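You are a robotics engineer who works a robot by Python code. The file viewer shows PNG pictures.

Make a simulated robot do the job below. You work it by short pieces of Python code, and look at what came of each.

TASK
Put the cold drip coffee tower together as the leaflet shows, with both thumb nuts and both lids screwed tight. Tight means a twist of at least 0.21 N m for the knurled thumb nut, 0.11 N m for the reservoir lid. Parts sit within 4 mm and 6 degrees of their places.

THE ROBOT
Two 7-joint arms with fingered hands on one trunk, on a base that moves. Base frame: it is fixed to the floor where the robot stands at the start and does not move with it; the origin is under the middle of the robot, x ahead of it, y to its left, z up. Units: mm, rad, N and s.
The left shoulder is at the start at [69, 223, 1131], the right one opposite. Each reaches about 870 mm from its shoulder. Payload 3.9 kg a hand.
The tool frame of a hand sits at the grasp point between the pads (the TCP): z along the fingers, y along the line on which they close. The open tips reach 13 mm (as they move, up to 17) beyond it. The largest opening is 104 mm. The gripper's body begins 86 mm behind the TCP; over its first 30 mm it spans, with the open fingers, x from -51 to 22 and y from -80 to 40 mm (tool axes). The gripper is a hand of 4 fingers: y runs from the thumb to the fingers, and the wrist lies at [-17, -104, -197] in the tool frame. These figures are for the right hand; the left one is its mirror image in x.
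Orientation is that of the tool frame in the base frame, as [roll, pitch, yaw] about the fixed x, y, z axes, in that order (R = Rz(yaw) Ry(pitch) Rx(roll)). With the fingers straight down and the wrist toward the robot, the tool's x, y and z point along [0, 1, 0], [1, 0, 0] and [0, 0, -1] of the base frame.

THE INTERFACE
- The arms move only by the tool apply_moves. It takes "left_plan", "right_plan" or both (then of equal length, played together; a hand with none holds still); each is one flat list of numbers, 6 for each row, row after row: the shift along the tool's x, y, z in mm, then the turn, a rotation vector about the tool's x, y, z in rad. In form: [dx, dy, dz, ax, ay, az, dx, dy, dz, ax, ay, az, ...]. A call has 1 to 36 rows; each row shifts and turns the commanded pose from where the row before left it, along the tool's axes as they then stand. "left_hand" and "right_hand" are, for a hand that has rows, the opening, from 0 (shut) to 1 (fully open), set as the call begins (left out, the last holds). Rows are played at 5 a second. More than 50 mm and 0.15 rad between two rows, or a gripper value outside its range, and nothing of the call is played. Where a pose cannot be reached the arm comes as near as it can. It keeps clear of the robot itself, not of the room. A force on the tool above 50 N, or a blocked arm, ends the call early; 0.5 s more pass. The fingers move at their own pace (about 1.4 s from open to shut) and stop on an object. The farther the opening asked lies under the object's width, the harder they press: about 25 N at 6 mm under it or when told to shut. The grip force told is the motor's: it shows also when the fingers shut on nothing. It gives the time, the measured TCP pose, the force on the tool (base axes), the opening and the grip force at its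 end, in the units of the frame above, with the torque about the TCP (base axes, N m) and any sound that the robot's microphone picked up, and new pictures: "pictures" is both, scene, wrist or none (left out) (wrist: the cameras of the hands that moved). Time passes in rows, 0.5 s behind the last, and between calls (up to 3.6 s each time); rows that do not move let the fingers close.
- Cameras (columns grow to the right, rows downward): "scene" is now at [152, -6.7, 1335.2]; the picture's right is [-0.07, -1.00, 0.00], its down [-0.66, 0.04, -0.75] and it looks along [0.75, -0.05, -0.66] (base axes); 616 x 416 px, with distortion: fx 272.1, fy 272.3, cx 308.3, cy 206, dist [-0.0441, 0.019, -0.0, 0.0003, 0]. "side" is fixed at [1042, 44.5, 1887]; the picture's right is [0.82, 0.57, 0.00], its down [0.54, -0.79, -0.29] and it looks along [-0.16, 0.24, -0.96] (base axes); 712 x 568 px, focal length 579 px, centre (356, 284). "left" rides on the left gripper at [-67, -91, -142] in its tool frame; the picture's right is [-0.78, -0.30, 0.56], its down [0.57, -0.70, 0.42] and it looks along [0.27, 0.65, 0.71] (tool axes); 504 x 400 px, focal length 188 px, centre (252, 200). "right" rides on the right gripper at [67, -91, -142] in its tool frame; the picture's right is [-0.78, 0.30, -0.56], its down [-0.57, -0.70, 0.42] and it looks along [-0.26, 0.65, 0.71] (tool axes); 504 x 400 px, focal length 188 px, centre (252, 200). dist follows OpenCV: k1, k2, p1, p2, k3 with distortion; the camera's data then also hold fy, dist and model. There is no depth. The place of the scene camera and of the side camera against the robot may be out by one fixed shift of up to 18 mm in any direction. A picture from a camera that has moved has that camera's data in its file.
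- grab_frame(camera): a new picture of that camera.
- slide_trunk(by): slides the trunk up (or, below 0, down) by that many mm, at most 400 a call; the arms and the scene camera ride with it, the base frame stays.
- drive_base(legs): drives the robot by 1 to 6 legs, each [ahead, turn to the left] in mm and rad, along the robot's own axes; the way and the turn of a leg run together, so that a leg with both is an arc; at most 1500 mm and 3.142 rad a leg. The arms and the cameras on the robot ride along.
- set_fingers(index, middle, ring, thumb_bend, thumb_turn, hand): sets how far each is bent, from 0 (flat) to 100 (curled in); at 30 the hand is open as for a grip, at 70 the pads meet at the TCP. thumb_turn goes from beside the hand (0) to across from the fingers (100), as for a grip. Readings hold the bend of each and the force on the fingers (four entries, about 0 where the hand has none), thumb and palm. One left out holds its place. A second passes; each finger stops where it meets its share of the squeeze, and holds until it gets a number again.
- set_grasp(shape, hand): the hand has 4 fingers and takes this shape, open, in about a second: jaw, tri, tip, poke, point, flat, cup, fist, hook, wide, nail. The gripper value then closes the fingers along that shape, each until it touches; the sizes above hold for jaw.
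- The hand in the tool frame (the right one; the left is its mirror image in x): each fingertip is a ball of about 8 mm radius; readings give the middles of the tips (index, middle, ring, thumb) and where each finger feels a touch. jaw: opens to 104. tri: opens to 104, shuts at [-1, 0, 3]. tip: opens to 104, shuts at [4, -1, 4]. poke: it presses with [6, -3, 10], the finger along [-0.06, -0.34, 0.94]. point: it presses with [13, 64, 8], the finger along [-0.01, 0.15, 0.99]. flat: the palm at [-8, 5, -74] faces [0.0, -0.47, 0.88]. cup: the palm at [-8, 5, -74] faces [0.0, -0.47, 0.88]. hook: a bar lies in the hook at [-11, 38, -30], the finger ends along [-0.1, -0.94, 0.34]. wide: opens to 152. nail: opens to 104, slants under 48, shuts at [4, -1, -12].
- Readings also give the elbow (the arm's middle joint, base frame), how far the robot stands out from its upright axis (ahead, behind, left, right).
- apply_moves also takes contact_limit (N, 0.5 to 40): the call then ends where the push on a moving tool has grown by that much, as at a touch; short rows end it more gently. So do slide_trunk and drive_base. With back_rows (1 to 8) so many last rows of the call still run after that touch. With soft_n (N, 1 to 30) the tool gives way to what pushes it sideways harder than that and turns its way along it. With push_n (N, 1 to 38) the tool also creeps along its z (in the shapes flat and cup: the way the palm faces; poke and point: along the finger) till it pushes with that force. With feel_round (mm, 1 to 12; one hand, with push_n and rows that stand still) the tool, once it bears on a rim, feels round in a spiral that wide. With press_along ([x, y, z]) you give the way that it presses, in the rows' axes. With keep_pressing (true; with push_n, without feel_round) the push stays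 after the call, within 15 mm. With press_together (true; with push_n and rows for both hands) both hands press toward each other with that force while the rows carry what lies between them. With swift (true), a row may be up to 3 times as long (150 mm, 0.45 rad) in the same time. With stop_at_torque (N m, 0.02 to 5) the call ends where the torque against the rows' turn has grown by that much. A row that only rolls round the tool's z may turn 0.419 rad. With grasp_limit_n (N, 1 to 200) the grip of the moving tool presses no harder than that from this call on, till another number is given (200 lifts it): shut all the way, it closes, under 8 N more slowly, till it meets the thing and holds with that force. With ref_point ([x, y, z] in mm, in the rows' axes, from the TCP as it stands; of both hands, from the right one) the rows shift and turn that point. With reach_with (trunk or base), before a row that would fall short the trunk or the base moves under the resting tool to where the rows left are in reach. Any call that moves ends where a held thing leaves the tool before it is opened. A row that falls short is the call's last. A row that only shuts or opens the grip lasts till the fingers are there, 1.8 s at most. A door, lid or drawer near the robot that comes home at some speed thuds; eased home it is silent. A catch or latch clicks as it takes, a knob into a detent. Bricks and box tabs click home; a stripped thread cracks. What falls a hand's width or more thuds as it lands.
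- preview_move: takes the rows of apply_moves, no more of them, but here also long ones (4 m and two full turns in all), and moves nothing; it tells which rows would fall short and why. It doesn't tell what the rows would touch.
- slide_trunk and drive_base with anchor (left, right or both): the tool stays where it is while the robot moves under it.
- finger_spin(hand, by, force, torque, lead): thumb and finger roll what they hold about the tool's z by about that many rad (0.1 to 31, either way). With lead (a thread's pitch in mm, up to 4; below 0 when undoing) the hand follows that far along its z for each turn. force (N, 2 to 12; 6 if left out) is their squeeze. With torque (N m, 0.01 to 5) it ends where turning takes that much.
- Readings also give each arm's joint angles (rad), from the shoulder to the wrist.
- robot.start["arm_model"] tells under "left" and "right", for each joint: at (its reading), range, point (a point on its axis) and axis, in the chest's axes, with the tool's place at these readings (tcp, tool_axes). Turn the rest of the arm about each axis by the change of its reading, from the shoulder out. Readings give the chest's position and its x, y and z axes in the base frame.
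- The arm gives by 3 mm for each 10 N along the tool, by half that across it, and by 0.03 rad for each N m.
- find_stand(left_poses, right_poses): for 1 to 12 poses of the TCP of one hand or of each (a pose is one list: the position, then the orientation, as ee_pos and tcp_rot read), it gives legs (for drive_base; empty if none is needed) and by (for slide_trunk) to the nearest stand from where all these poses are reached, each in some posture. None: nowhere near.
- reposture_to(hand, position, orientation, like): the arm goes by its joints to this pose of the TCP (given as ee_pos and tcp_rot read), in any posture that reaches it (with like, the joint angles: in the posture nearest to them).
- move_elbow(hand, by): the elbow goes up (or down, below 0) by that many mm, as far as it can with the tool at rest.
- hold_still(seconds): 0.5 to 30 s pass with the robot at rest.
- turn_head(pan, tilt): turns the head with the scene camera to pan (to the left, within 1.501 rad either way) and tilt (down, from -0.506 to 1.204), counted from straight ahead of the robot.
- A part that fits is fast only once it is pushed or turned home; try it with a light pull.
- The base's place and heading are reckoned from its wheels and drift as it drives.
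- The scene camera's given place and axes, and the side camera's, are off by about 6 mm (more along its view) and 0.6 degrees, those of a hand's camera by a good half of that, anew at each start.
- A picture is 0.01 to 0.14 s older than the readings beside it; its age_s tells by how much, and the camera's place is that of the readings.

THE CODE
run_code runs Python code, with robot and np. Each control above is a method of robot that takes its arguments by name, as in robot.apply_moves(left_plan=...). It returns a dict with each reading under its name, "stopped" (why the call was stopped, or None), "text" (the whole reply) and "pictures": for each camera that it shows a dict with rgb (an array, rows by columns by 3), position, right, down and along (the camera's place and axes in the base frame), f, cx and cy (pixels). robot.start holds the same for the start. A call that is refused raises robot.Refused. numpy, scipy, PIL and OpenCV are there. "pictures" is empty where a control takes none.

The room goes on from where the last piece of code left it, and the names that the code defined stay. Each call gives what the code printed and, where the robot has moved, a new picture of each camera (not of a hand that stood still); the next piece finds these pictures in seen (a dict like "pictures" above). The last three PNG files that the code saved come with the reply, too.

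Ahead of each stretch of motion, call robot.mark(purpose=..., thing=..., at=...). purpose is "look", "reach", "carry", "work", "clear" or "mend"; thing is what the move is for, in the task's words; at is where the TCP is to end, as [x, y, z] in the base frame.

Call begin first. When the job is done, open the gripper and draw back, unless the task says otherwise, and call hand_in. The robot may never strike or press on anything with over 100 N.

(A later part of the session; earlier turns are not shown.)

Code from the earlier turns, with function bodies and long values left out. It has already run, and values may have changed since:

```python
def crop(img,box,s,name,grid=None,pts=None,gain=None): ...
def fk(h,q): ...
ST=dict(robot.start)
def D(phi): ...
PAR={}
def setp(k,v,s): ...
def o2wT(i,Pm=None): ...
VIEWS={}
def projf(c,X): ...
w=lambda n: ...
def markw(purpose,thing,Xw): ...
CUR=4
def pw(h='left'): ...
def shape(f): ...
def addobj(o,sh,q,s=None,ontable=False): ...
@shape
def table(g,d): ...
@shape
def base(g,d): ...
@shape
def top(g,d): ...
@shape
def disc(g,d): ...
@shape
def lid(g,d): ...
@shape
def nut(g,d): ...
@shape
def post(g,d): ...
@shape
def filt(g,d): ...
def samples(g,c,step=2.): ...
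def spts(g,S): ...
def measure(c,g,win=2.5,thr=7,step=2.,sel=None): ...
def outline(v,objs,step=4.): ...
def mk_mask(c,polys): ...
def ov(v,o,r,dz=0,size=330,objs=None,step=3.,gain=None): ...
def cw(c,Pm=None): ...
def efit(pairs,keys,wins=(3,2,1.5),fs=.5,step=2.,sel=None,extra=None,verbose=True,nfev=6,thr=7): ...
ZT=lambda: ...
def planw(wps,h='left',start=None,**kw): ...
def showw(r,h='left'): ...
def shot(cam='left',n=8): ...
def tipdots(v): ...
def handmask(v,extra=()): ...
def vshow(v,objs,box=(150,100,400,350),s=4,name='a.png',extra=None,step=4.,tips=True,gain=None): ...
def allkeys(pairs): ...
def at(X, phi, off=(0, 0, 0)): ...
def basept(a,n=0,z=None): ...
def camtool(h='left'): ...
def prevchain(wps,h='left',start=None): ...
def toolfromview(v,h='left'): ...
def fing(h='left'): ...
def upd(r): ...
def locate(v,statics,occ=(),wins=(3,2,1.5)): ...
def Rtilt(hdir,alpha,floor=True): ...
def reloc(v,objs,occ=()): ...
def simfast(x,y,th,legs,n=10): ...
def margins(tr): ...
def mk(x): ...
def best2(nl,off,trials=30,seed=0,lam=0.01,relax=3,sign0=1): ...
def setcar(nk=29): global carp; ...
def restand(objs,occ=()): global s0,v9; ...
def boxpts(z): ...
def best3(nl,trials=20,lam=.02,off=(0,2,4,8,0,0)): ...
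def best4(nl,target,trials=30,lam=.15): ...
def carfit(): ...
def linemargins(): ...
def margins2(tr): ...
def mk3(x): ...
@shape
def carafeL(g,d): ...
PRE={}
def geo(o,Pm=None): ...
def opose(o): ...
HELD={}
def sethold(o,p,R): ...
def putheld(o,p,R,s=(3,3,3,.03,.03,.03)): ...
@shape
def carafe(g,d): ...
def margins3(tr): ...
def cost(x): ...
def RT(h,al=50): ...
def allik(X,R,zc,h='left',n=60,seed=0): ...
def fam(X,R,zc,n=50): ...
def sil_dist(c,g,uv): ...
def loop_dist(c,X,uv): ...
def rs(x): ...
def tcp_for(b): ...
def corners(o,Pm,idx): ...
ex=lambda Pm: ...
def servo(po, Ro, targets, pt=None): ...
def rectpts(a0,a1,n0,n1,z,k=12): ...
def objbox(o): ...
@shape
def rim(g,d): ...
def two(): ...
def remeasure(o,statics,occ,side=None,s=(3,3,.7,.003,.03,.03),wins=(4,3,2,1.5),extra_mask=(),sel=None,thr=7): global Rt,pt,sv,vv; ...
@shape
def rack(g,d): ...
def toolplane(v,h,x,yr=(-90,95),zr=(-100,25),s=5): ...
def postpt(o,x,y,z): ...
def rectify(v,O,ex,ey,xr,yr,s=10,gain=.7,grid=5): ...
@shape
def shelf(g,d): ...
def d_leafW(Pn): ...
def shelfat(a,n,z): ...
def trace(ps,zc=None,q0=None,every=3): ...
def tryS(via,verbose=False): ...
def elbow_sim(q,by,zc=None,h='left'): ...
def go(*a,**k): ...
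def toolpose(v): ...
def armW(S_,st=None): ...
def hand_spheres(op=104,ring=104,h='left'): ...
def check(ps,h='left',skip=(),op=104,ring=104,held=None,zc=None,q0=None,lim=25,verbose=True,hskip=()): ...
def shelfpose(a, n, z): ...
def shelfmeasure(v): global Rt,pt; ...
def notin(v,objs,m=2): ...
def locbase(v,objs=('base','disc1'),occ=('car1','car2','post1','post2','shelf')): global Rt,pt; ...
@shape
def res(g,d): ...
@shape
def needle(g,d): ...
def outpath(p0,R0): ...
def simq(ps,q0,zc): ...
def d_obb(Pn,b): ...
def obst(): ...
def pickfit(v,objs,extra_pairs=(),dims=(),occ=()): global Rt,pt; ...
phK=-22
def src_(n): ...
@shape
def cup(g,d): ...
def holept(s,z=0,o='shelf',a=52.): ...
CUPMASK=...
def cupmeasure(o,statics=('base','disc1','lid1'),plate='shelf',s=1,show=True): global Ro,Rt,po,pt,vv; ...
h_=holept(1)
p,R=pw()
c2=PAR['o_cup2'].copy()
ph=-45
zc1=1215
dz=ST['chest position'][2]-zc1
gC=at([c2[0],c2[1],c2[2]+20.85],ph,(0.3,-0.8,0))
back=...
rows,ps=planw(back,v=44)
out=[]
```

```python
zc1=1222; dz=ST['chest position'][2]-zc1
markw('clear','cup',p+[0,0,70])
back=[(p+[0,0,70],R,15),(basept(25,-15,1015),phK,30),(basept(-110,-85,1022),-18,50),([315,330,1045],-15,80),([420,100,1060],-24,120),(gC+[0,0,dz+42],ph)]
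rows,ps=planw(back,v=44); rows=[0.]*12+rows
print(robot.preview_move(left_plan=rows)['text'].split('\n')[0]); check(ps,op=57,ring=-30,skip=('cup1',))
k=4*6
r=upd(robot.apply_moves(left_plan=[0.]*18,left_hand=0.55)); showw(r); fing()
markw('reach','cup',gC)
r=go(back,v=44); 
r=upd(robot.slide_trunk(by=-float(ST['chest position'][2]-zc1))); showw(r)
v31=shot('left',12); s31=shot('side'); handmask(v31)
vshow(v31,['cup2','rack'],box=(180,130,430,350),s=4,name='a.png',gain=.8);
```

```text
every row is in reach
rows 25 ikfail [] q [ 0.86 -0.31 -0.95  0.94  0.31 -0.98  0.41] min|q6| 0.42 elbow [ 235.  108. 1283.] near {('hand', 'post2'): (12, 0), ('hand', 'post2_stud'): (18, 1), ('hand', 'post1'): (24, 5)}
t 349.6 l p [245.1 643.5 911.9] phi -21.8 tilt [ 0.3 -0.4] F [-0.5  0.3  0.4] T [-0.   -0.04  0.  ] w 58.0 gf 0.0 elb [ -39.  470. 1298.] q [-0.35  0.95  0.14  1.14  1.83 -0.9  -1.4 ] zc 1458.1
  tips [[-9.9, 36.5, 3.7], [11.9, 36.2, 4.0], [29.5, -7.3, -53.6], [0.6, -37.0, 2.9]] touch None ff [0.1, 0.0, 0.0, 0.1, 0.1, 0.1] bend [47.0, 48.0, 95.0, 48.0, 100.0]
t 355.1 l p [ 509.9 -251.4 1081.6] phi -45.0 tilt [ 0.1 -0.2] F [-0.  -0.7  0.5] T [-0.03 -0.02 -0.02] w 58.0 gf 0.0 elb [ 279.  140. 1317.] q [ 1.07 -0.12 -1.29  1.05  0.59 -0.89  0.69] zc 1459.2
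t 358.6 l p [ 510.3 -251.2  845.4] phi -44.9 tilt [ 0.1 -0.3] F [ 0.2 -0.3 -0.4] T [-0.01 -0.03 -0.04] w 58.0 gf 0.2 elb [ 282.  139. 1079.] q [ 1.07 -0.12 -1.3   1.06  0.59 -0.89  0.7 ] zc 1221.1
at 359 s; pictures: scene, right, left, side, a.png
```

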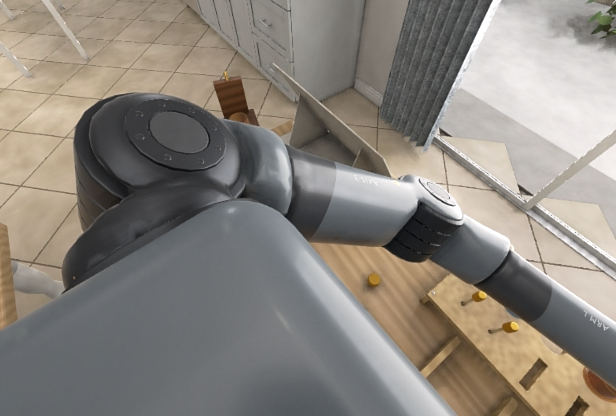

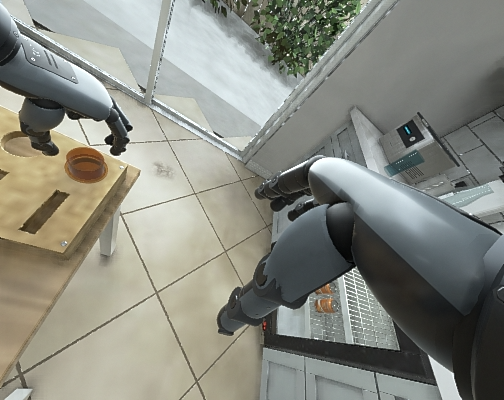

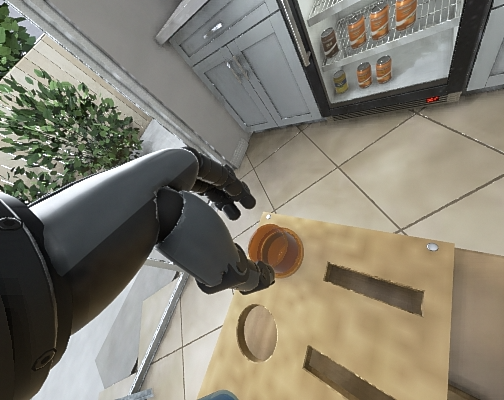

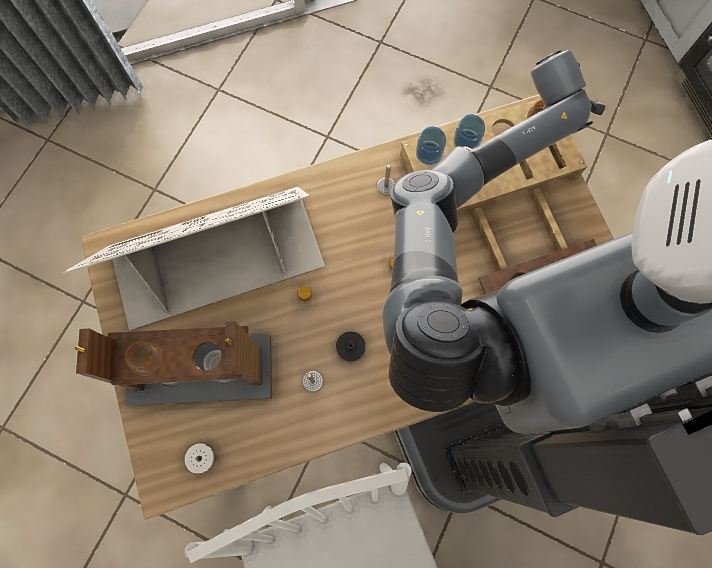

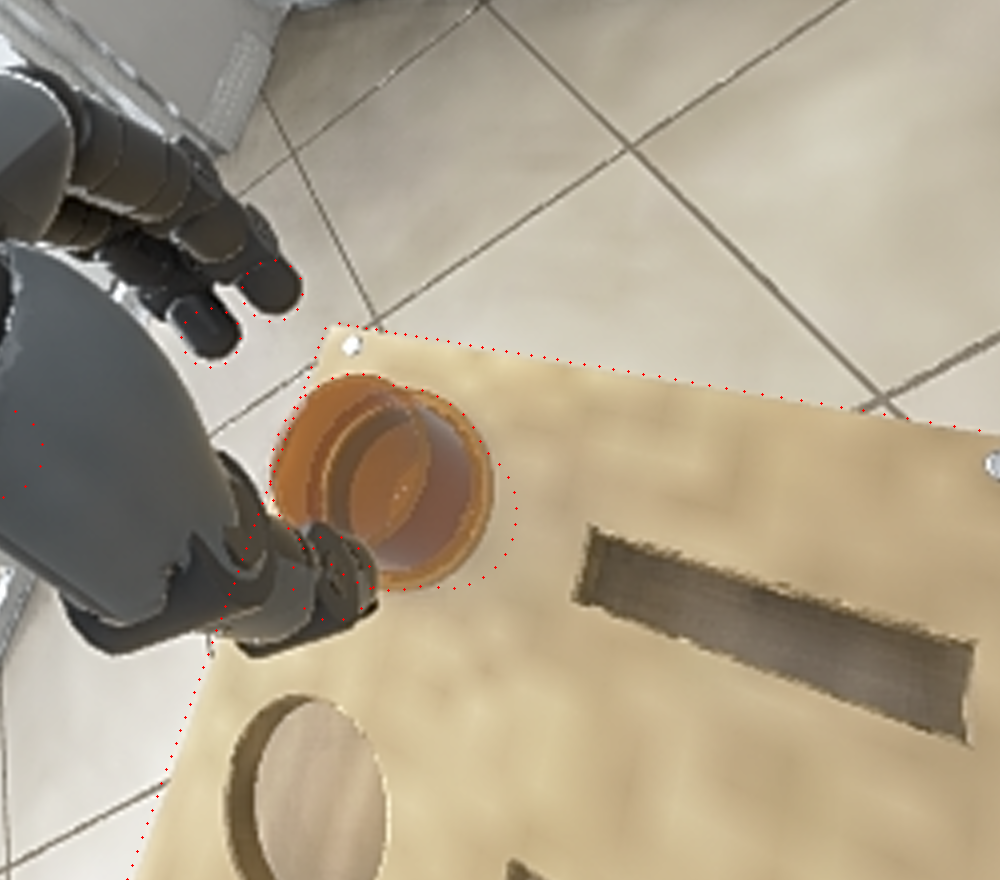

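```python
setp('v_'+v31,np.zeros(6),[1.2,1.2,.7,.002,.002,.002])
print(efit([(v31,'cup2')],['v_'+v31],wins=(2.5,1.5,1.2),fs=.4,sel={'cup2':lambda X,p:X[:,2]>779}))
pt,Rt=toolfromview(v31); off=pt-pw()[0]; print('view-reading',off.round(2))
gC2=at([c2[0],c2[1],c2[2]+20.85],ph,(0.3,-0.8,0))-off; print(gC2)
q=go([(gC2+[0,0,20],ph,8),(gC2,ph)],v=14,chk=dict(op=57,ring=-30,skip=('cup2',)),dry=True)
```

```text
{('L130', 'cup2'): (38, 0.07)}
view-reading [ 0.55 -0.54 -0.61]
[ 511.886 -251.197  801.805]
rows 5 ikfail [] q [ 1.04 -0.2  -1.35  0.88  0.6  -0.78  0.67] min|q6| 0.78 elbow [ 267.  124. 1073.] near {('hand', 'rack'): (9, 4)}
at 359 s; pictures: scene, side
```

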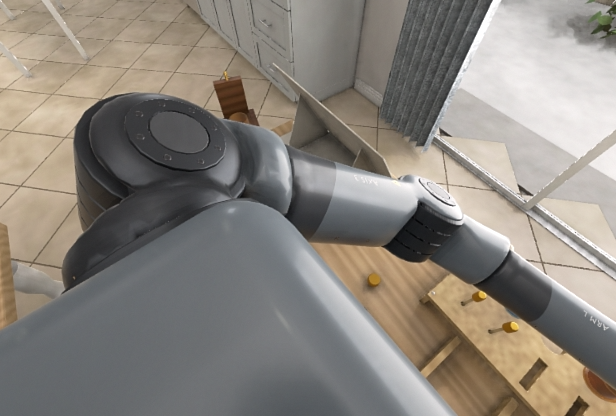

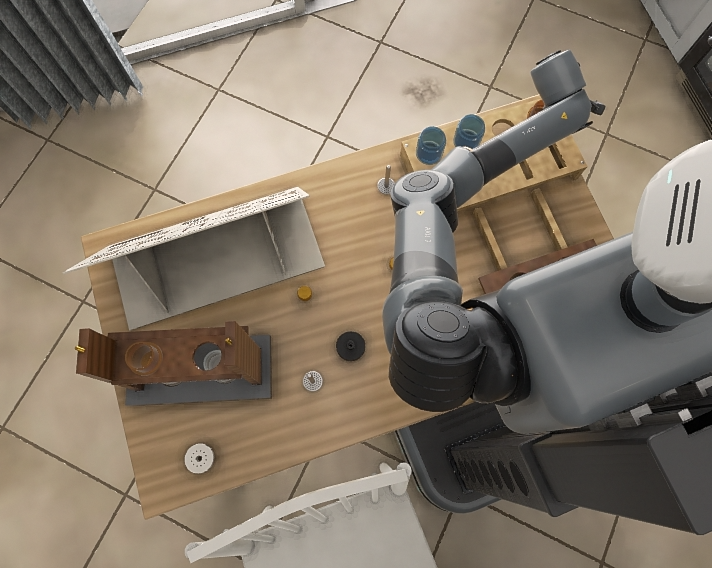

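```python
r=go([(gC2+[0,0,20],ph,8),(gC2,ph)],v=14)
r=upd(robot.apply_moves(left_plan=[0.]*18,left_hand=0.36,grasp_limit_n=9)); showw(r); fing()
v32=shot('left',12); handmask(v32); mk_mask(VIEWS[v32],CUPMASK)
setp('v_'+v32,np.zeros(6),[1.2,1.2,.7,.002,.002,.002])
print(efit([(v32,'cup2'),(v32,'rack')],['v_'+v32],wins=(2.5,1.5,1.2),fs=.4,sel={'cup2':lambda X,p:X[:,2]>779}))
pt,Rt=toolfromview(v32); sethold('cup2',pt,Rt); print(HELD['cup2'][0],pt-pw()[0])
vshow(v32,['cup2'],box=(200,170,340,310),s=7,name='a.png',gain=.8);
```

```text
t 359.9 l p [ 510.7 -251.4  800.5] phi -45.4 tilt [0.2 0.2] F [ 0.3 -0.4 -0.6] T [-0.02 -0.   -0.02] w 58.0 gf 0.1 elb [ 285.  131. 1095.] q [ 1.15 -0.15 -1.52  0.92  0.71 -0.71  0.8 ] zc 1221.8
t 361.6 l p [ 510.8 -251.4  800.5] phi -45.4 tilt [0.2 0.2] F [0.1 0.2 0.3] T [-0.02  0.03 -0.02] w 39.6 gf 6.7 elb [ 284.  130. 1094.] q [ 1.15 -0.15 -1.52  0.92  0.71 -0.71  0.8 ] zc 1221.7
  tips [[-9.2, 27.4, 4.0], [10.8, 28.2, 3.2], [29.9, -6.9, -62.5], [1.1, -28.9, 2.3]] touch [[-6.7, 23.2, 3.8], [7.5, 23.0, 2.6], None, [1.1, -23.0, 2.7]] ff [4.6, 2.6, 0.0, 0.0, 6.9, 0.0] bend [54.0, 55.0, 100.0, 55.0, 100.0]
{('L132', 'cup2'): (32, 0.99), ('L132', 'rack'): (144, 0.21)}
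[ 1.692  0.503 20.677] [-0.364 -0.396  0.514]
at 362 s; pictures: scene, left, side, a.png
```

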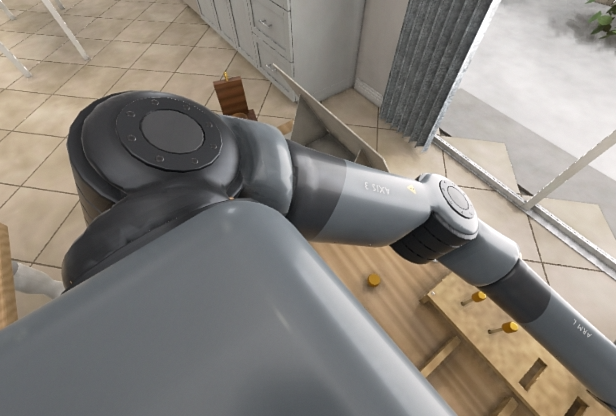

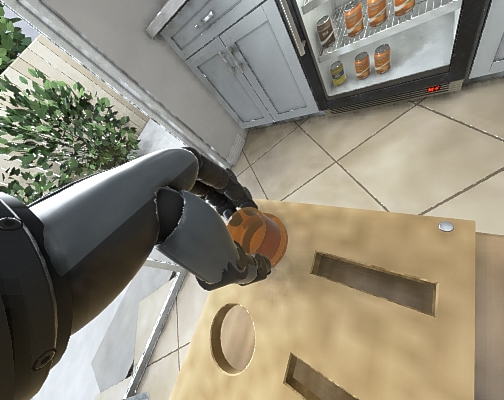

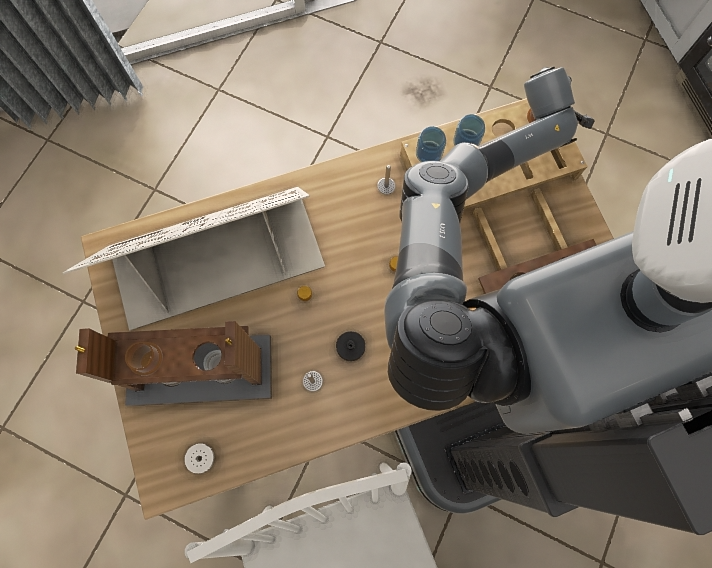

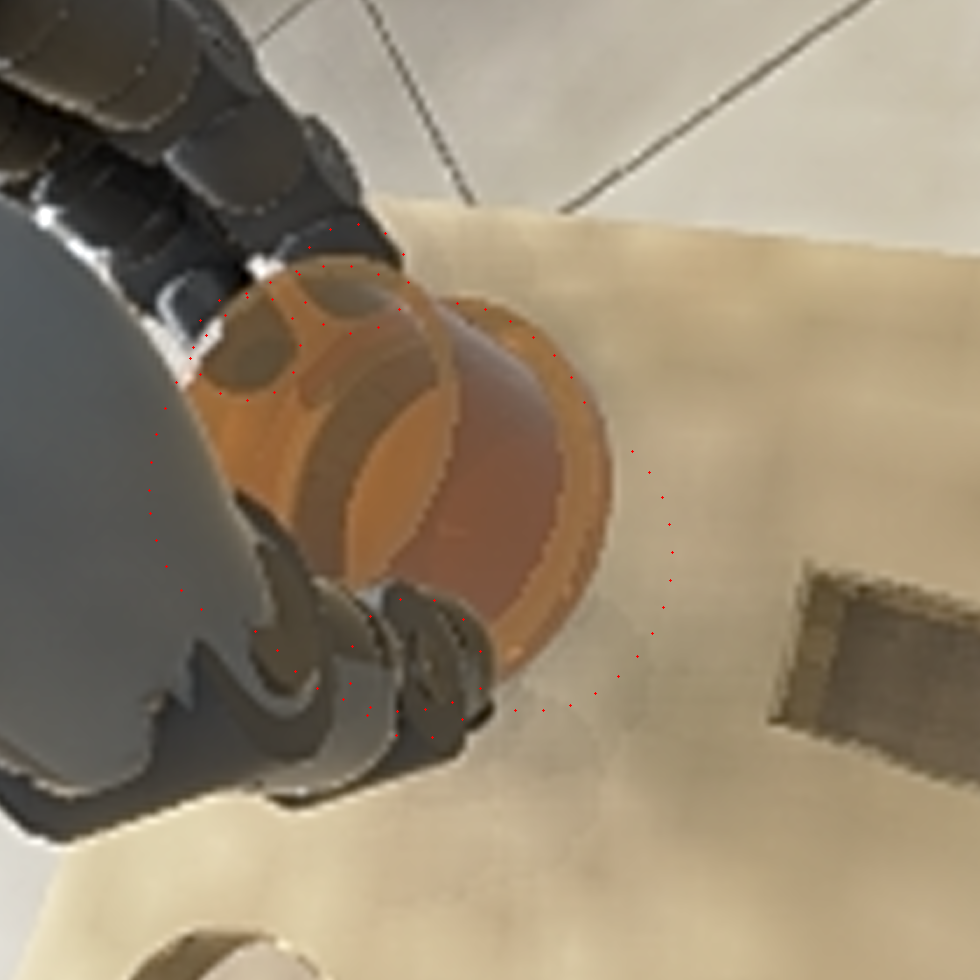

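```python
HELD['cup2']=(np.array([0.3,-0.8,20.3]),HELD['cup2'][1])
markw('carry','cup',basept(-52,0,911))
r=upd(robot.slide_trunk(by=238)); showw(r); fing()
putheld('cup2',*pw())
ck=dict(op=40,ring=-30,held=(np.array([[0,0,5],[0,0,20],[0,0,35],[0,0,42.]]),np.array([24,28.5,24,24.])),skip=('cup2',))
for phN in(-16,-5,-28):
    tailN=[(basept(-130,-80,1060),-16,40),(basept(-52,-15,1050),phN,25),(basept(-52,0,1015),phN,12),(basept(-52,0,960),phN)]
    for nm,wp in(('A',[([440,100,1060],-25,120),([330,320,1070],-18,80)]),):
        rows,ps=planw(wp+tailN,v=30); Q,bad=simq(ps,ST['left_joint angles'],None)
        print(phN,nm,len(ps),'bad',bad,'maxstep',np.abs(np.diff(Q,axis=0)).max().round(2),'q',Q[-1].round(2),'minq6',np.abs(Q[:,5]).min().round(2))
    rows,ps=planw([([390,190,1060],-15)],v=32); Q,bad=simq(ps,ST['left_joint angles'],None); el=fk('left',Q[-1])[2][3][2]+ST['chest position'][2]
    qe=elbow_sim(Q[-1],1210-el); rows,ps2=planw([([315,330,1060],-15,80)]+tailN+[(basept(-52,0,911),phN)],v=30,start=ps[-1]); Q,bad=simq(ps2,qe,None)
    print(phN,'B',round(el),'bad',bad,'maxstep',np.abs(np.diff(Q,axis=0)).max().round(2),'q',Q[-1].round(2),'minq6',np.abs(Q[:,5]).min().round(2)); check(ps2,q0=qe,hskip=('shelf',),**ck)
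```

```text
t 364.9 l p [ 511.6 -251.6 1038.1] phi -45.4 tilt [0.2 0.2] F [-0.  -0.4 -0.6] T [-0.01  0.    0.  ] w 39.2 gf 5.9 elb [ 284.  128. 1333.] q [ 1.16 -0.15 -1.53  0.92  0.72 -0.71  0.8 ] zc 1458.1
  tips [[-9.2, 27.4, 4.0], [11.2, 28.8, 3.6], [29.7, -5.1, -63.9], [0.7, -30.7, 3.3]] touch [[-6.2, 22.7, 4.4], [7.8, 22.6, 3.8], None, [1.9, -22.5, 3.2]] ff [4.3, 2.2, 0.0, 0.0, 6.2, 0.0] bend [55.0, 55.0, 100.0, 54.0, 100.0]
-16 A 33 bad 10 maxstep 0.88 q [ 0.26  1.79 -1.41  1.62 -2.51 -0.39  2.97] minq6 0.08
-16 B 1392 bad 0 maxstep 0.19 q [-0.71  1.    0.03  1.68  1.68 -0.48 -0.99] minq6 0.48
rows 19 ikfail [] q [-0.71  1.    0.03  1.68  1.68 -0.48 -0.99] min|q6| 0.48 elbow [-113.  464. 1340.] near {('held', 'post1'): (7, 11), ('held', 'post1_stud'): (22, 11), ('hand', 'shelf'): (11, 18)}
-5 A 33 bad 10 maxstep 0.8 q [ 0.42  1.78 -1.66  1.6  -2.12 -0.39  2.97] minq6 0.08
-5 B 1392 bad 0 maxstep 0.14 q [-0.75  0.99 -0.02  1.74  1.37 -0.32 -0.55] minq6 0.32
rows 19 ikfail [] q [-0.75  0.99 -0.02  1.74  1.37 -0.32 -0.55] min|q6| 0.32 elbow [-124.  459. 1344.] near {('held', 'post1'): (7, 11), ('held', 'post1_stud'): (22, 11), ('hand', 'shelf'): (11, 18)}
-28 A 33 bad 10 maxstep 0.85 q [-1.12  1.8   0.68  1.82 -2.71 -0.2   2.97] minq6 0.08
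-28 B 1392 bad 0 maxstep 0.3 q [-0.64  1.02  0.04  1.59  1.84 -0.65 -1.28] minq6 0.49
rows 19 ikfail [] q [-0.64  1.02  0.04  1.59  1.84 -0.65 -1.28] min|q6| 0.49 elbow [ -99.  469. 1336.] near {('held', 'post1'): (7, 11), ('held', 'post1_stud'): (22, 11), ('hand', 'post1'): (24, 18), ('hand', 'shelf'): (11, 18)}
at 365 s; pictures: scene, right, left, side
```

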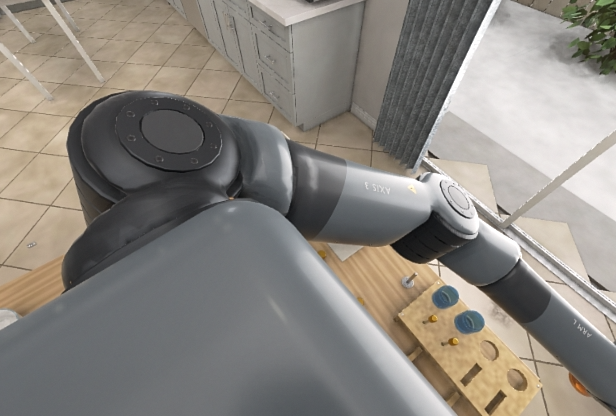

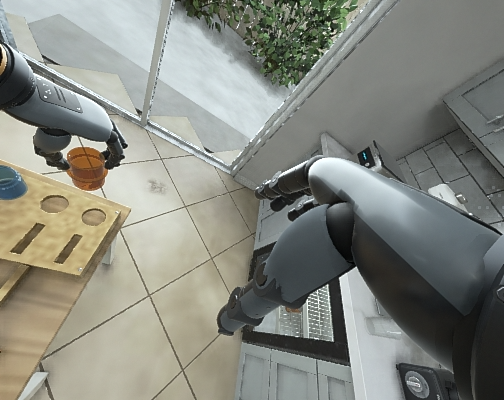

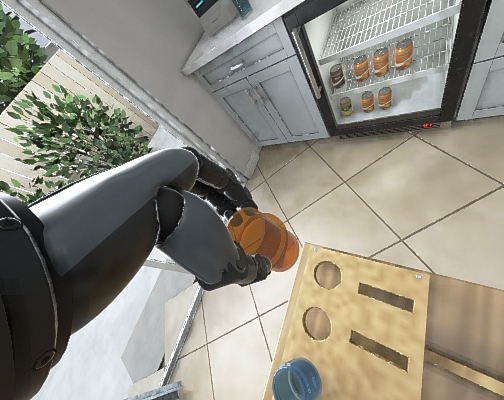

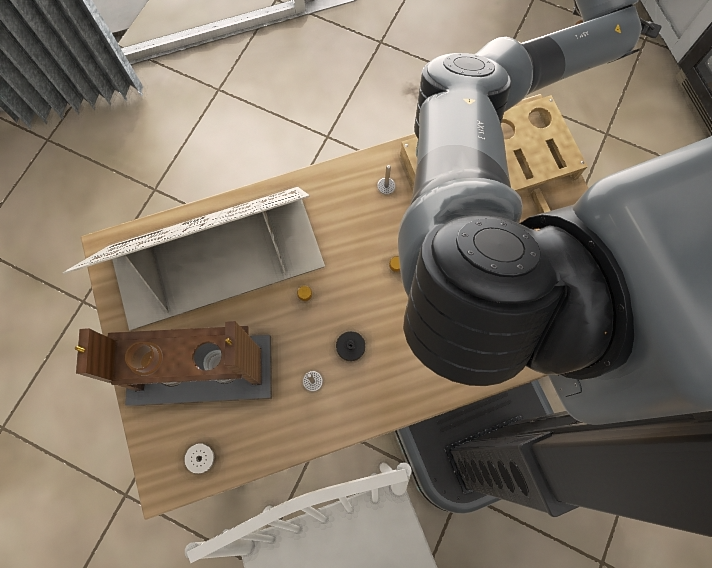

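```python
phN=-18
hN=holept(-1); print(hN)
tN=at([hN[0],hN[1],0],phN,(0.3,-0.8,0))[:2]
tailN=[(basept(-115,-88,1050),-16,40),(basept(-45,-55,1045),phN,30),(np.r_[tN,1020],phN,15),(np.r_[tN,958],phN)]
r=go([([390,190,1060],-15)],v=32,hand=0.32,grasp_limit_n=9,chk=ck); fing()
r=upd(robot.move_elbow(hand='left',by=float(1205-ST['left_elbow'][2]))); showw(r)
q=go([([315,330,1055],-15,80)]+tailN,v=30,chk=ck,dry=True)
```

```text
[217.355 544.02  889.271]
rows 16 ikfail [] q [ 0.57  1.33 -1.42  2.31  0.07 -0.85  1.4 ] min|q6| 0.75 elbow [ 127.  507. 1392.] near {}
t 368.6 l p [ 388.8  190.2 1061.6] phi -14.8 tilt [-0.2 -0.1] F [ 0.9  0.1 -1.3] T [-0.01  0.01  0.01] w 40.1 gf 8.8 elb [ 129.  507. 1401.] q [ 0.61  1.36 -1.46  2.32  0.07 -0.83  1.43] zc 1457.3
  tips [[-9.2, 27.4, 4.2], [11.2, 28.1, 3.3], [30.3, -4.2, -63.9], [0.8, -29.3, 2.8]] touch [[-7.1, 22.9, 3.8], [8.0, 23.0, 3.2], None, [1.1, -22.4, 3.5]] ff [4.9, 4.1, 0.0, 0.1, 8.5, 0.1] bend [55.0, 55.0, 100.0, 54.0, 100.0]
t 370.7 l p [ 388.8  190.2 1061.6] phi -14.7 tilt [-0.2  0.1] F [-0.9 -0.2 -0.7] T [ 0.01 -0.01 -0.03] w 40.1 gf 6.4 elb [ -28.  367. 1204.] q [-0.25  0.54 -0.51  2.28  0.11 -1.16  0.37] zc 1459.4
rows 18 ikfail [] q [-0.81  0.99  0.19  1.81  1.62 -0.59 -0.93] min|q6| 0.59 elbow [-133.  458. 1356.] near {('held', 'post1'): (24, 11), ('held', 'shelf'): (3, 17)}
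at 371 s; pictures: scene, left, side
```

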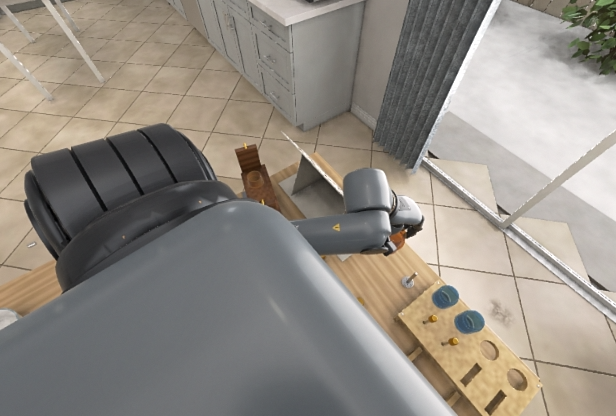

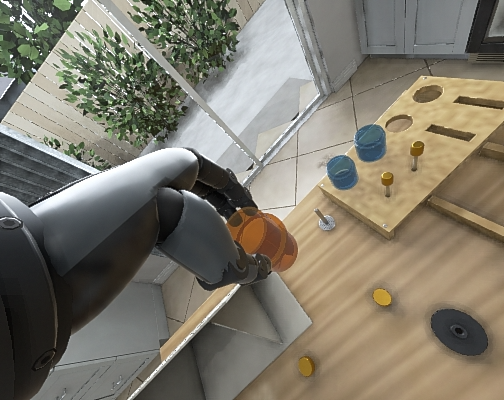

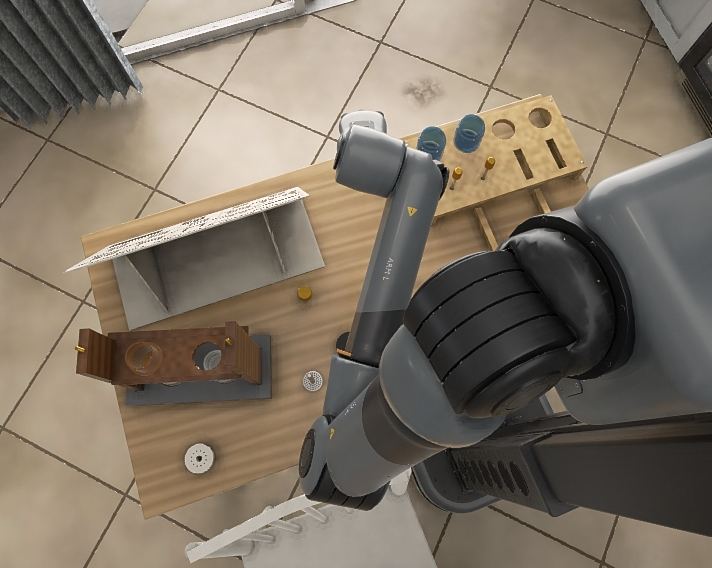

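```python
r=go([([315,330,1055],-15,80)]+tailN,v=30); fing()
cupmeasure('cup2',s=-1)
vshow(vv,['cup2','shelf'],box=(210,190,330,300),s=9,name='a.png',step=3,gain=.7,tips=False); crop(VIEWS[vv],(210,190,330,300),9,'b.png',gain=.7);
```

```text
t 374.7 l p [217.7 543.8 956.4] phi -17.9 tilt [-0.1 -0.1] F [-0.   0.2 -2.1] T [-0.    0.04  0.  ] w 40.1 gf 9.4 elb [-137.  447. 1344.] q [-0.79  0.92  0.22  1.8   1.57 -0.64 -0.93] zc 1459.5
  tips [[-9.2, 27.4, 4.2], [10.7, 26.7, 2.9], [30.3, -4.2, -63.9], [0.5, -29.4, 3.6]] touch [[-6.4, 23.3, 4.3], [7.2, 22.6, 2.8], None, [1.2, -23.4, 2.9]] ff [4.9, 3.9, 0.1, 0.0, 7.9, 0.0] bend [55.0, 56.0, 100.0, 55.0, 100.0]
  view L133 [ 0.955  0.502 -0.506 -0.003  0.002 -0.004] {'base': (213, 0.22), 'disc1': (16, 0.39), 'lid1': (72, 0.11)}
  tool [-51.311  -2.084 956.385] [ 1.  -0.3 -0. ]
  o_shelf [231.462 593.654 888.898   1.294   0.     -0.004]
{('L133', 'shelf'): (152, 0.29)}
  o_cup2 [217.625 543.539 938.094   0.      0.018   0.016]
{('L133', 'cup2'): (64, 0.12)}
cup [217.6 543.5 938.1] [ 0.022 -0.01   1.   ] bottom-hole [-0.46  0.29 12.28] flange-hole [ 0.35 -0.09 49.27]
at 375 s; pictures: scene, left, side, a.png, b.png
```

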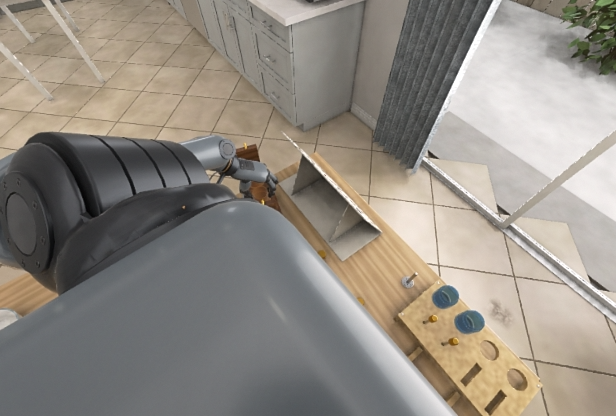

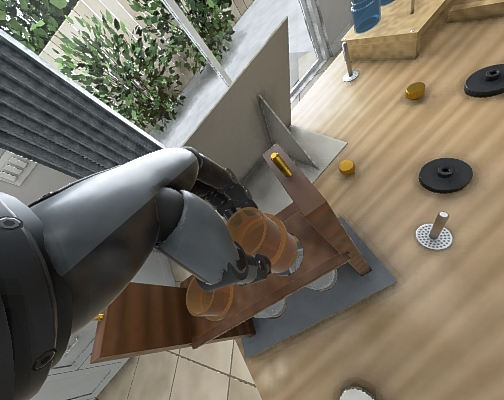

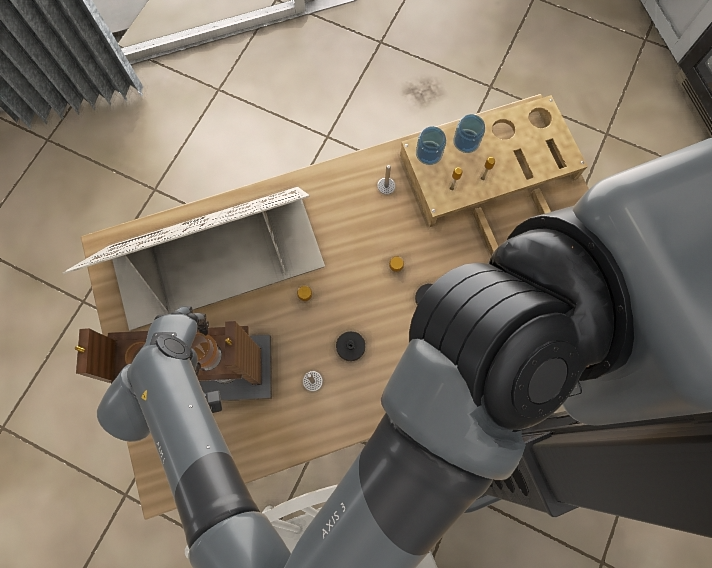

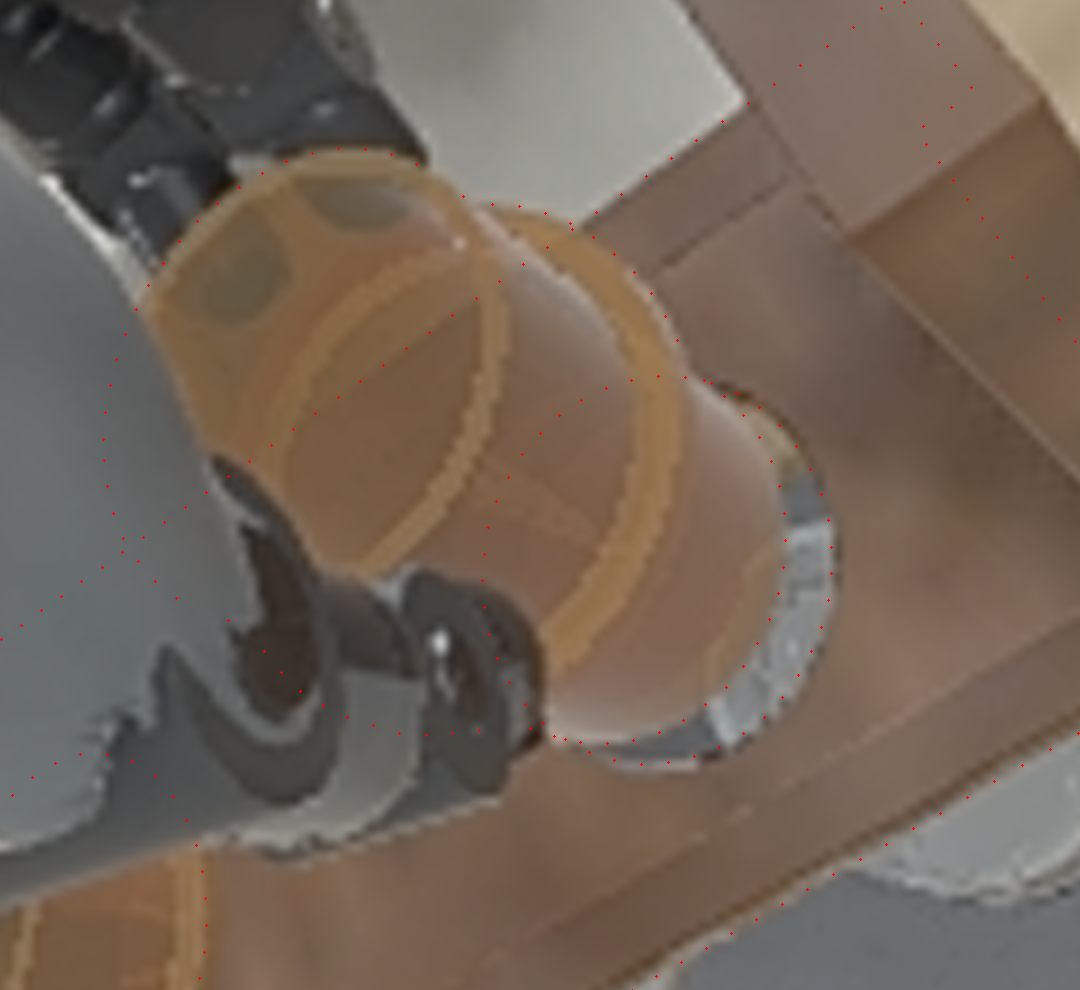

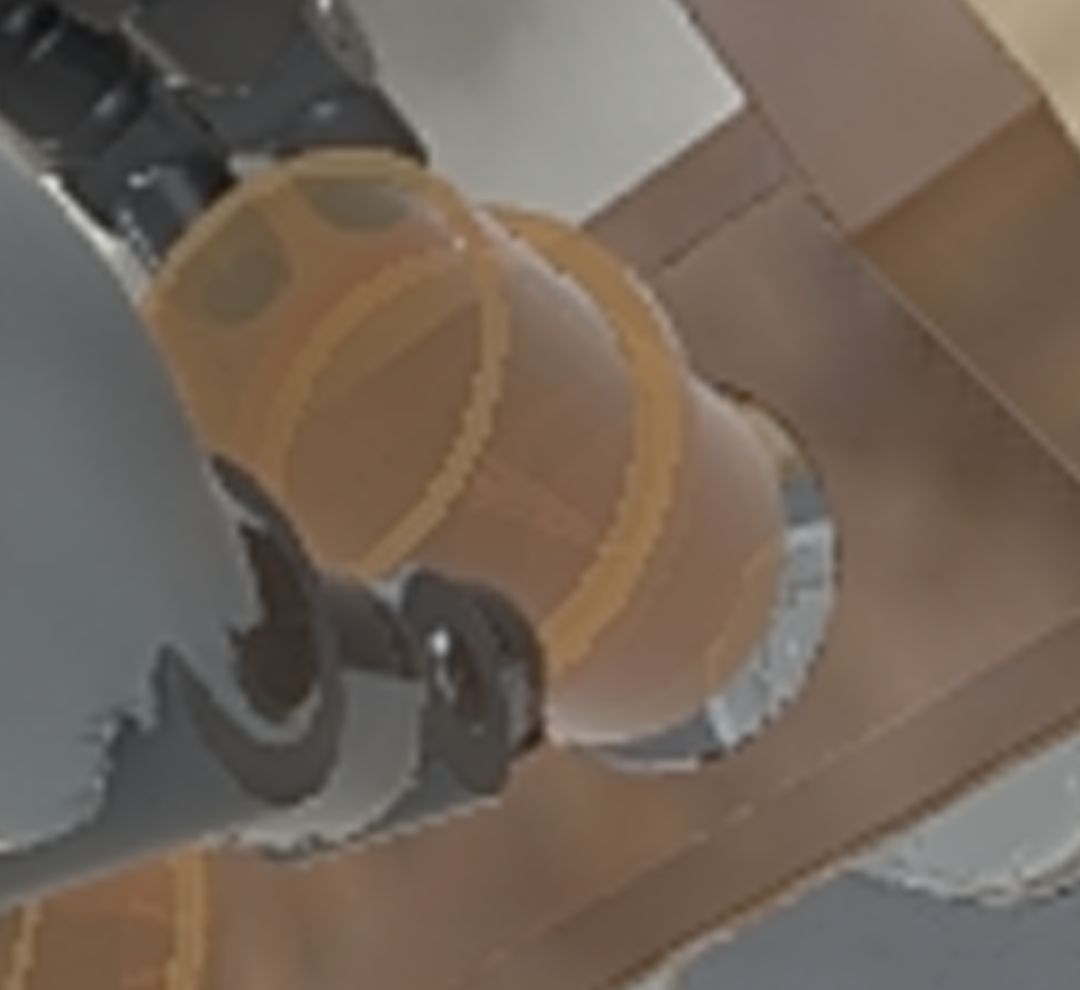

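```python
p,R=pw(); d=np.array([-1.2,-0.6,0])
r=go([(p+d+[0,0,-3],R,1),(p+d+[0,0,-49],R)],v=4.5,contact_limit=3); fing()
```

```text
t 378.0 l p [216.7 543.6 910.4] phi -17.9 tilt [-0.1 -0.1] F [-0.   0.4  1.2] T [-0.01 -0.03  0.01] w 40.0 gf 9.1 elb [-118.  446. 1317.] q [-0.69  0.87  0.13  1.66  1.59 -0.62 -1.03] zc 1457.8
   > stopped in row 13 (left hand): the force on the tool changed by as much as was asked; the commanded pose now lies on the row's line, as far along as the tool got
  tips [[-9.2, 27.4, 4.2], [10.7, 26.7, 2.9], [30.3, -4.2, -63.9], [0.5, -29.4, 3.6]] touch [[-6.9, 22.7, 4.2], [7.3, 22.4, 2.6], None, [-1.0, -22.9, 3.4]] ff [5.2, 4.1, 0.0, 0.0, 8.3, 0.0] bend [55.0, 56.0, 100.0, 55.0, 100.0]
at 378 s; pictures: scene, left, side
```

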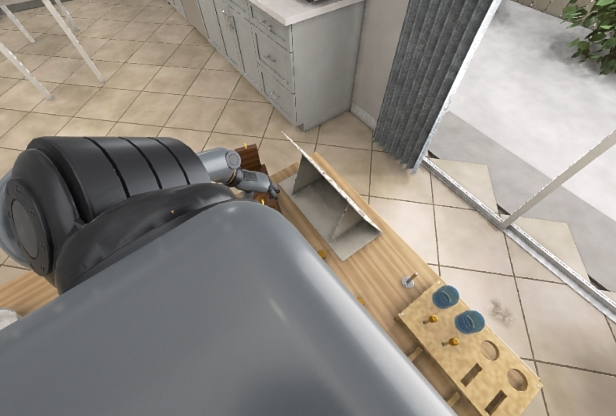

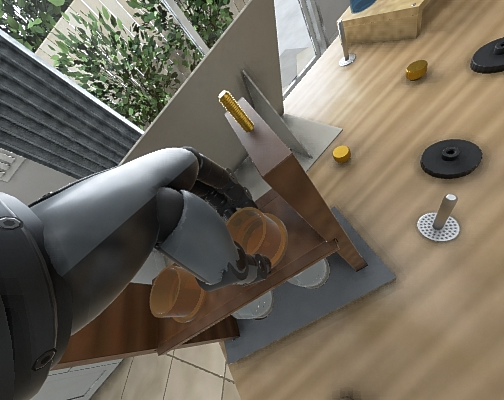

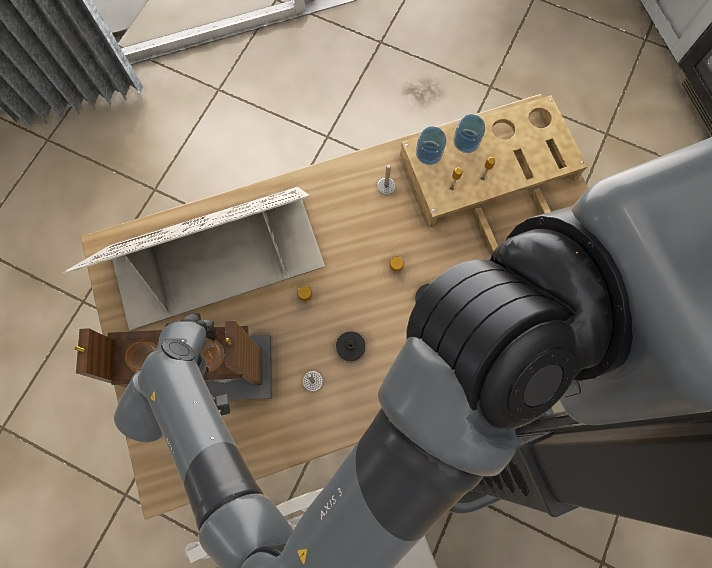

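```python
PRE.pop('cup2',None); setp('o_cup2',holept(-1),[1,1,.5]); setp('o_cup1',holept(1),[1,1,.5])
p,R=pw(); f1=opose('f1')[0]; f2=opose('f2')[0]; print(f1,f2)
heldf=(np.array([[0,0,20],[0,0,40],[0,0,58],[0,0,70.],[10,0,76],[-10,0,76],[0,10,76],[0,-10,76]]),np.array([5,5,5,8,10,10,10,10.]))
def summ(tag,ps,q0,zc=None):
    Q,bad=simq(ps,q0,zc); Q2=np.vstack([q0,Q]); print(tag,len(ps),'bad',bad,'maxstep',np.abs(np.diff(Q2,axis=0)).max().round(2),'q',Q[-1].round(2),'minq6',np.abs(Q[:,5]).min().round(2),'maxq4',Q[:,3].max().round(2)); return Q[-1]
for ph in(-50,-35,-18,0,20):
    gF=at(f1+[0,0,79],ph,(0.6,0.8,0))
    w1=[(p+[0,0,45],R,15),(basept(-50,85,960),phN,40),(gF+[0,0,90],ph,30),(gF,ph)]
    rows,ps=planw(w1,v=40); q=summ('reach %d'%ph,ps,ST['left_joint angles']); check(ps,op=57,ring=-30,skip=('cup2','f1'))
    w2=[(gF+[0,0,50],ph,20),(basept(-70,125,980),-20,60),(basept(40,50,1020),phK,30),(basept(52,0,1015),phK,10),(basept(52,0,935),phK)]
    rows,ps=planw(w2,v=30,start=ps[-1]); summ('   carry',ps,q); check(ps,op=10,ring=-30,q0=q,held=heldf,skip=('f1',))
```

```text
[138.902 389.195 722.037] [492.71  107.397 722.038]
reach -50 12 bad 0 maxstep 0.14 q [-0.64  0.7  -0.16  1.59  1.57 -0.69 -1.64] minq6 0.62 maxq4 1.93
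rows 12 ikfail [] q [-0.64  0.7  -0.16  1.59  1.57 -0.69 -1.64] min|q6| 0.62 elbow [-125.  401. 1271.] near {('hand', 'post1'): (-16, 5), ('hand', 'post1_stud'): (10, 5)}
   carry 19 bad 0 maxstep 0.12 q [-0.42  1.    0.16  1.25  1.84 -0.88 -1.33] minq6 0.68 maxq4 1.86
rows 19 ikfail [] q [-0.42  1.    0.16  1.25  1.84 -0.88 -1.33] min|q6| 0.68 elbow [ -51.  477. 1314.] near {('held', 'table'): (9, 0), ('hand', 'post1'): (1, 4), ('hand', 'post1_stud'): (23, 4), ('held', 'cup1'): (-34, 16), ('hand', 'post2_stud'): (16, 16), ('held', 'shelf'): (-12, 16), ('hand', 'post2'): (12, 17), ('hand', 'cup1'): (5, 18)}
reach -35 12 bad 0 maxstep 0.14 q [-0.7   0.67 -0.15  1.64  1.52 -0.51 -1.43] minq6 0.51 maxq4 1.98
rows 12 ikfail [] q [-0.7   0.67 -0.15  1.64  1.52 -0.51 -1.43] min|q6| 0.51 elbow [-142.  389. 1276.] near {('hand', 'post1'): (-14, 4), ('hand', 'post1_stud'): (12, 6)}
   carry 19 bad 0 maxstep 0.11 q [-0.42  1.01  0.15  1.25  1.85 -0.88 -1.33] minq6 0.5 maxq4 1.89
rows 19 ikfail [] q [-0.42  1.01  0.15  1.25  1.85 -0.88 -1.33] min|q6| 0.50 elbow [ -51.  478. 1315.] near {('held', 'table'): (9, 0), ('hand', 'post1'): (-1, 4), ('hand', 'post1_stud'): (24, 4), ('held', 'cup1'): (-34, 16), ('hand', 'post2_stud'): (16, 16), ('held', 'shelf'): (-12, 16), ('hand', 'post2'): (12, 17), ('hand', 'cup1'): (5, 18)}
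reach -18 12 bad 0 maxstep 0.19 q [-0.76  0.66 -0.23  1.69  1.29 -0.25 -0.99] minq6 0.25 maxq4 2.02
rows 12 ikfail [] q [-0.76  0.66 -0.23  1.69  1.29 -0.25 -0.99] min|q6| 0.25 elbow [-156.  382. 1283.] near {('hand', 'post1'): (-16, 4), ('hand', 'post1_stud'): (12, 6)}
   carry 19 bad 0 maxstep 0.19 q [-0.42  1.05  0.11  1.24  1.92 -0.85 -1.35] minq6 0.28 maxq4 1.93
rows 19 ikfail [] q [-0.42  1.05  0.11  1.24  1.92 -0.85 -1.35] min|q6| 0.28 elbow [ -49.  483. 1324.] near {('held', 'table'): (9, 0), ('hand', 'post1'): (0, 4), ('held', 'cup1'): (-34, 16), ('hand', 'post2_stud'): (16, 16), ('held', 'shelf'): (-12, 16), ('hand', 'post2'): (12, 17), ('hand', 'cup1'): (5, 18)}
reach 0 12 bad 0 maxstep 0.31 q [-0.82  0.36 -0.11  1.69  0.76 -0.24 -0.52] minq6 0.24 maxq4 2.03
rows 12 ikfail [] q [-0.82  0.36 -0.11  1.69  0.76 -0.24 -0.52] min|q6| 0.24 elbow [-177.  304. 1260.] near {('hand', 'post1'): (-16, 4), ('hand', 'post1_stud'): (12, 5)}
   carry 19 bad 0 maxstep 0.44 q [-0.22  1.4  -0.9   1.08  0.14  0.67  0.91] minq6 0.15 maxq4 1.96
rows 19 ikfail [] q [-0.22  1.4  -0.9   1.08  0.14  0.67  0.91] min|q6| 0.15 elbow [  -2.  517. 1385.] near {('held', 'table'): (9, 0), ('hand', 'post1'): (-2, 5), ('held', 'cup1'): (-34, 16), ('hand', 'post2_stud'): (16, 16), ('held', 'shelf'): (-12, 16), ('hand', 'post2'): (12, 17), ('hand', 'cup1'): (5, 18)}
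reach 20 12 bad 0 maxstep 0.44 q [-0.81 -0.01  0.07  1.68  0.34 -0.28 -0.23] minq6 0.28 maxq4 2.04
rows 12 ikfail [] q [-0.81 -0.01  0.07  1.68  0.34 -0.28 -0.23] min|q6| 0.28 elbow [-162.  207. 1237.] near {('hand', 'post1'): (-19, 5), ('hand', 'post1_stud'): (12, 4), ('hand', 'shelf'): (22, 6)}
   carry 19 bad 2 maxstep 0.43 q [-0.22  1.4  -0.89  1.08  0.13  0.67  0.92] minq6 0.14 maxq4 1.98
rows 19 ikfail [6] q [-0.22  1.4  -0.89  1.08  0.13  0.67  0.92] min|q6| 0.14 elbow [  -2.  517. 1385.] near {('held', 'table'): (9, 0), ('hand', 'post1'): (0, 5), ('hand', 'shelf'): (25, 4), ('held', 'cup1'): (-34, 16), ('hand', 'post2_stud'): (16, 16), ('held', 'shelf'): (-12, 16), ('hand', 'post2'): (12, 17), ('hand', 'cup1'): (5, 18)}
at 378 s; pictures: none, as the robot has not moved
```

```python
ph=-35
gF=at(f1+[0,0,79],ph,(0.6,0.8,0))
w1=[(p+[0,0,40],R,15),(basept(-50,115,950),-22,45),(basept(-175,125,915),-30,50),(gF+[0,0,60],ph,25),(gF+[0,0,28],ph)]
rows,ps=planw(w1,v=40); q=summ('reach %d'%ph,ps,ST['left_joint angles']); check(ps,op=55,ring=-30,skip=('cup2',),lim=40)
w2=[(gF+[0,0,40],ph,20),(basept(-165,115,900),-32,50),(basept(-50,125,990),-26,50),(basept(35,55,1022),phK,30),(basept(52,0,1018),phK,10),(basept(52,0,1003),phK)]
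rows,ps=planw(w2,v=30,start=(gF,D(ph))); summ('   carry',ps,q); check(ps,op=10,ring=-30,q0=q,held=heldf,skip=('f1',),lim=40);
```

```text
reach -35 12 bad 0 maxstep 0.16 q [-0.78  0.68 -0.11  1.75  1.44 -0.54 -1.34] minq6 0.54 maxq4 1.91
rows 12 ikfail [] q [-0.78  0.68 -0.11  1.75  1.44 -0.54 -1.34] min|q6| 0.54 elbow [-159.  388. 1290.] near {('hand', 'shelf'): (31, 0), ('hand', 'post1'): (26, 5), ('hand', 'post1_stud'): (35, 1), ('hand', 'f1'): (18, 11)}
   carry 18 bad 0 maxstep 0.1 q [-0.61  1.11  0.29  1.47  1.89 -0.88 -1.19] minq6 0.54 maxq4 1.84
rows 18 ikfail [] q [-0.61  1.11  0.29  1.47  1.89 -0.88 -1.19] min|q6| 0.54 elbow [ -81.  488. 1357.] near {('held', 'table'): (8, 0), ('hand', 'post1'): (24, 4), ('hand', 'shelf'): (37, 3), ('held', 'cup1'): (-2, 17), ('hand', 'post2_stud'): (21, 17), ('held', 'post2'): (35, 17), ('hand', 'post2'): (34, 17), ('held', 'shelf'): (28, 17)}
at 378 s; pictures: none, as the robot has not moved
```

```python
markw('clear','cup',p+[0,0,40])
r=upd(robot.apply_moves(left_plan=[0.]*18,left_hand=0.53)); 
markw('reach','filter',gF)
r=go(w1,v=40); fing()
v33=shot('left',12); s33=shot('side'); handmask(v33)
locate(v33,['lid1','base','nut1','lid2'],occ=['post1','f1','shelf','car2'])
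setp('o_f1',PAR['o_f1'],[2,2,.01])
print(efit([(v33,'f1')],['o_f1'],wins=(2.5,1.5,1.2),fs=.4)); pt,Rt=toolfromview(v33); print(pt-pw()[0])
vshow(v33,['f1'],box=(210,170,350,310),s=7,name='a.png',gain=.8,step=2.5);
```

```text
t 382.3 l p [137.1 387.5 828.5] phi -35.2 tilt [ 0.  -0.4] F [-0.1 -0.6  0.3] T [ 0.03 -0.01  0.  ] w 54.6 gf 0.1 elb [-161.  380. 1286.] q [-0.78  0.64 -0.07  1.75  1.44 -0.58 -1.37] zc 1458.1
  tips [[-10.2, 35.8, 4.8], [10.7, 35.9, 4.0], [29.6, -7.1, -54.0], [-0.5, -36.3, 3.1]] touch None ff [0.0, 0.1, 0.0, 0.0, 0.1, 0.0] bend [48.0, 49.0, 95.0, 49.0, 100.0]
  view L134 [ 2.095 -0.074 -0.537 -0.001  0.001 -0.004] {'lid1': (60, 0.08), 'base': (145, 0.08), 'lid2': (50, 0.06)}
  o_f1 [139.832 389.176   0.   ]
{('L134', 'f1'): (68, 0.16)}
[ 1.208 -0.156 -0.073]
at 382 s; pictures: scene, left, side, a.png
```

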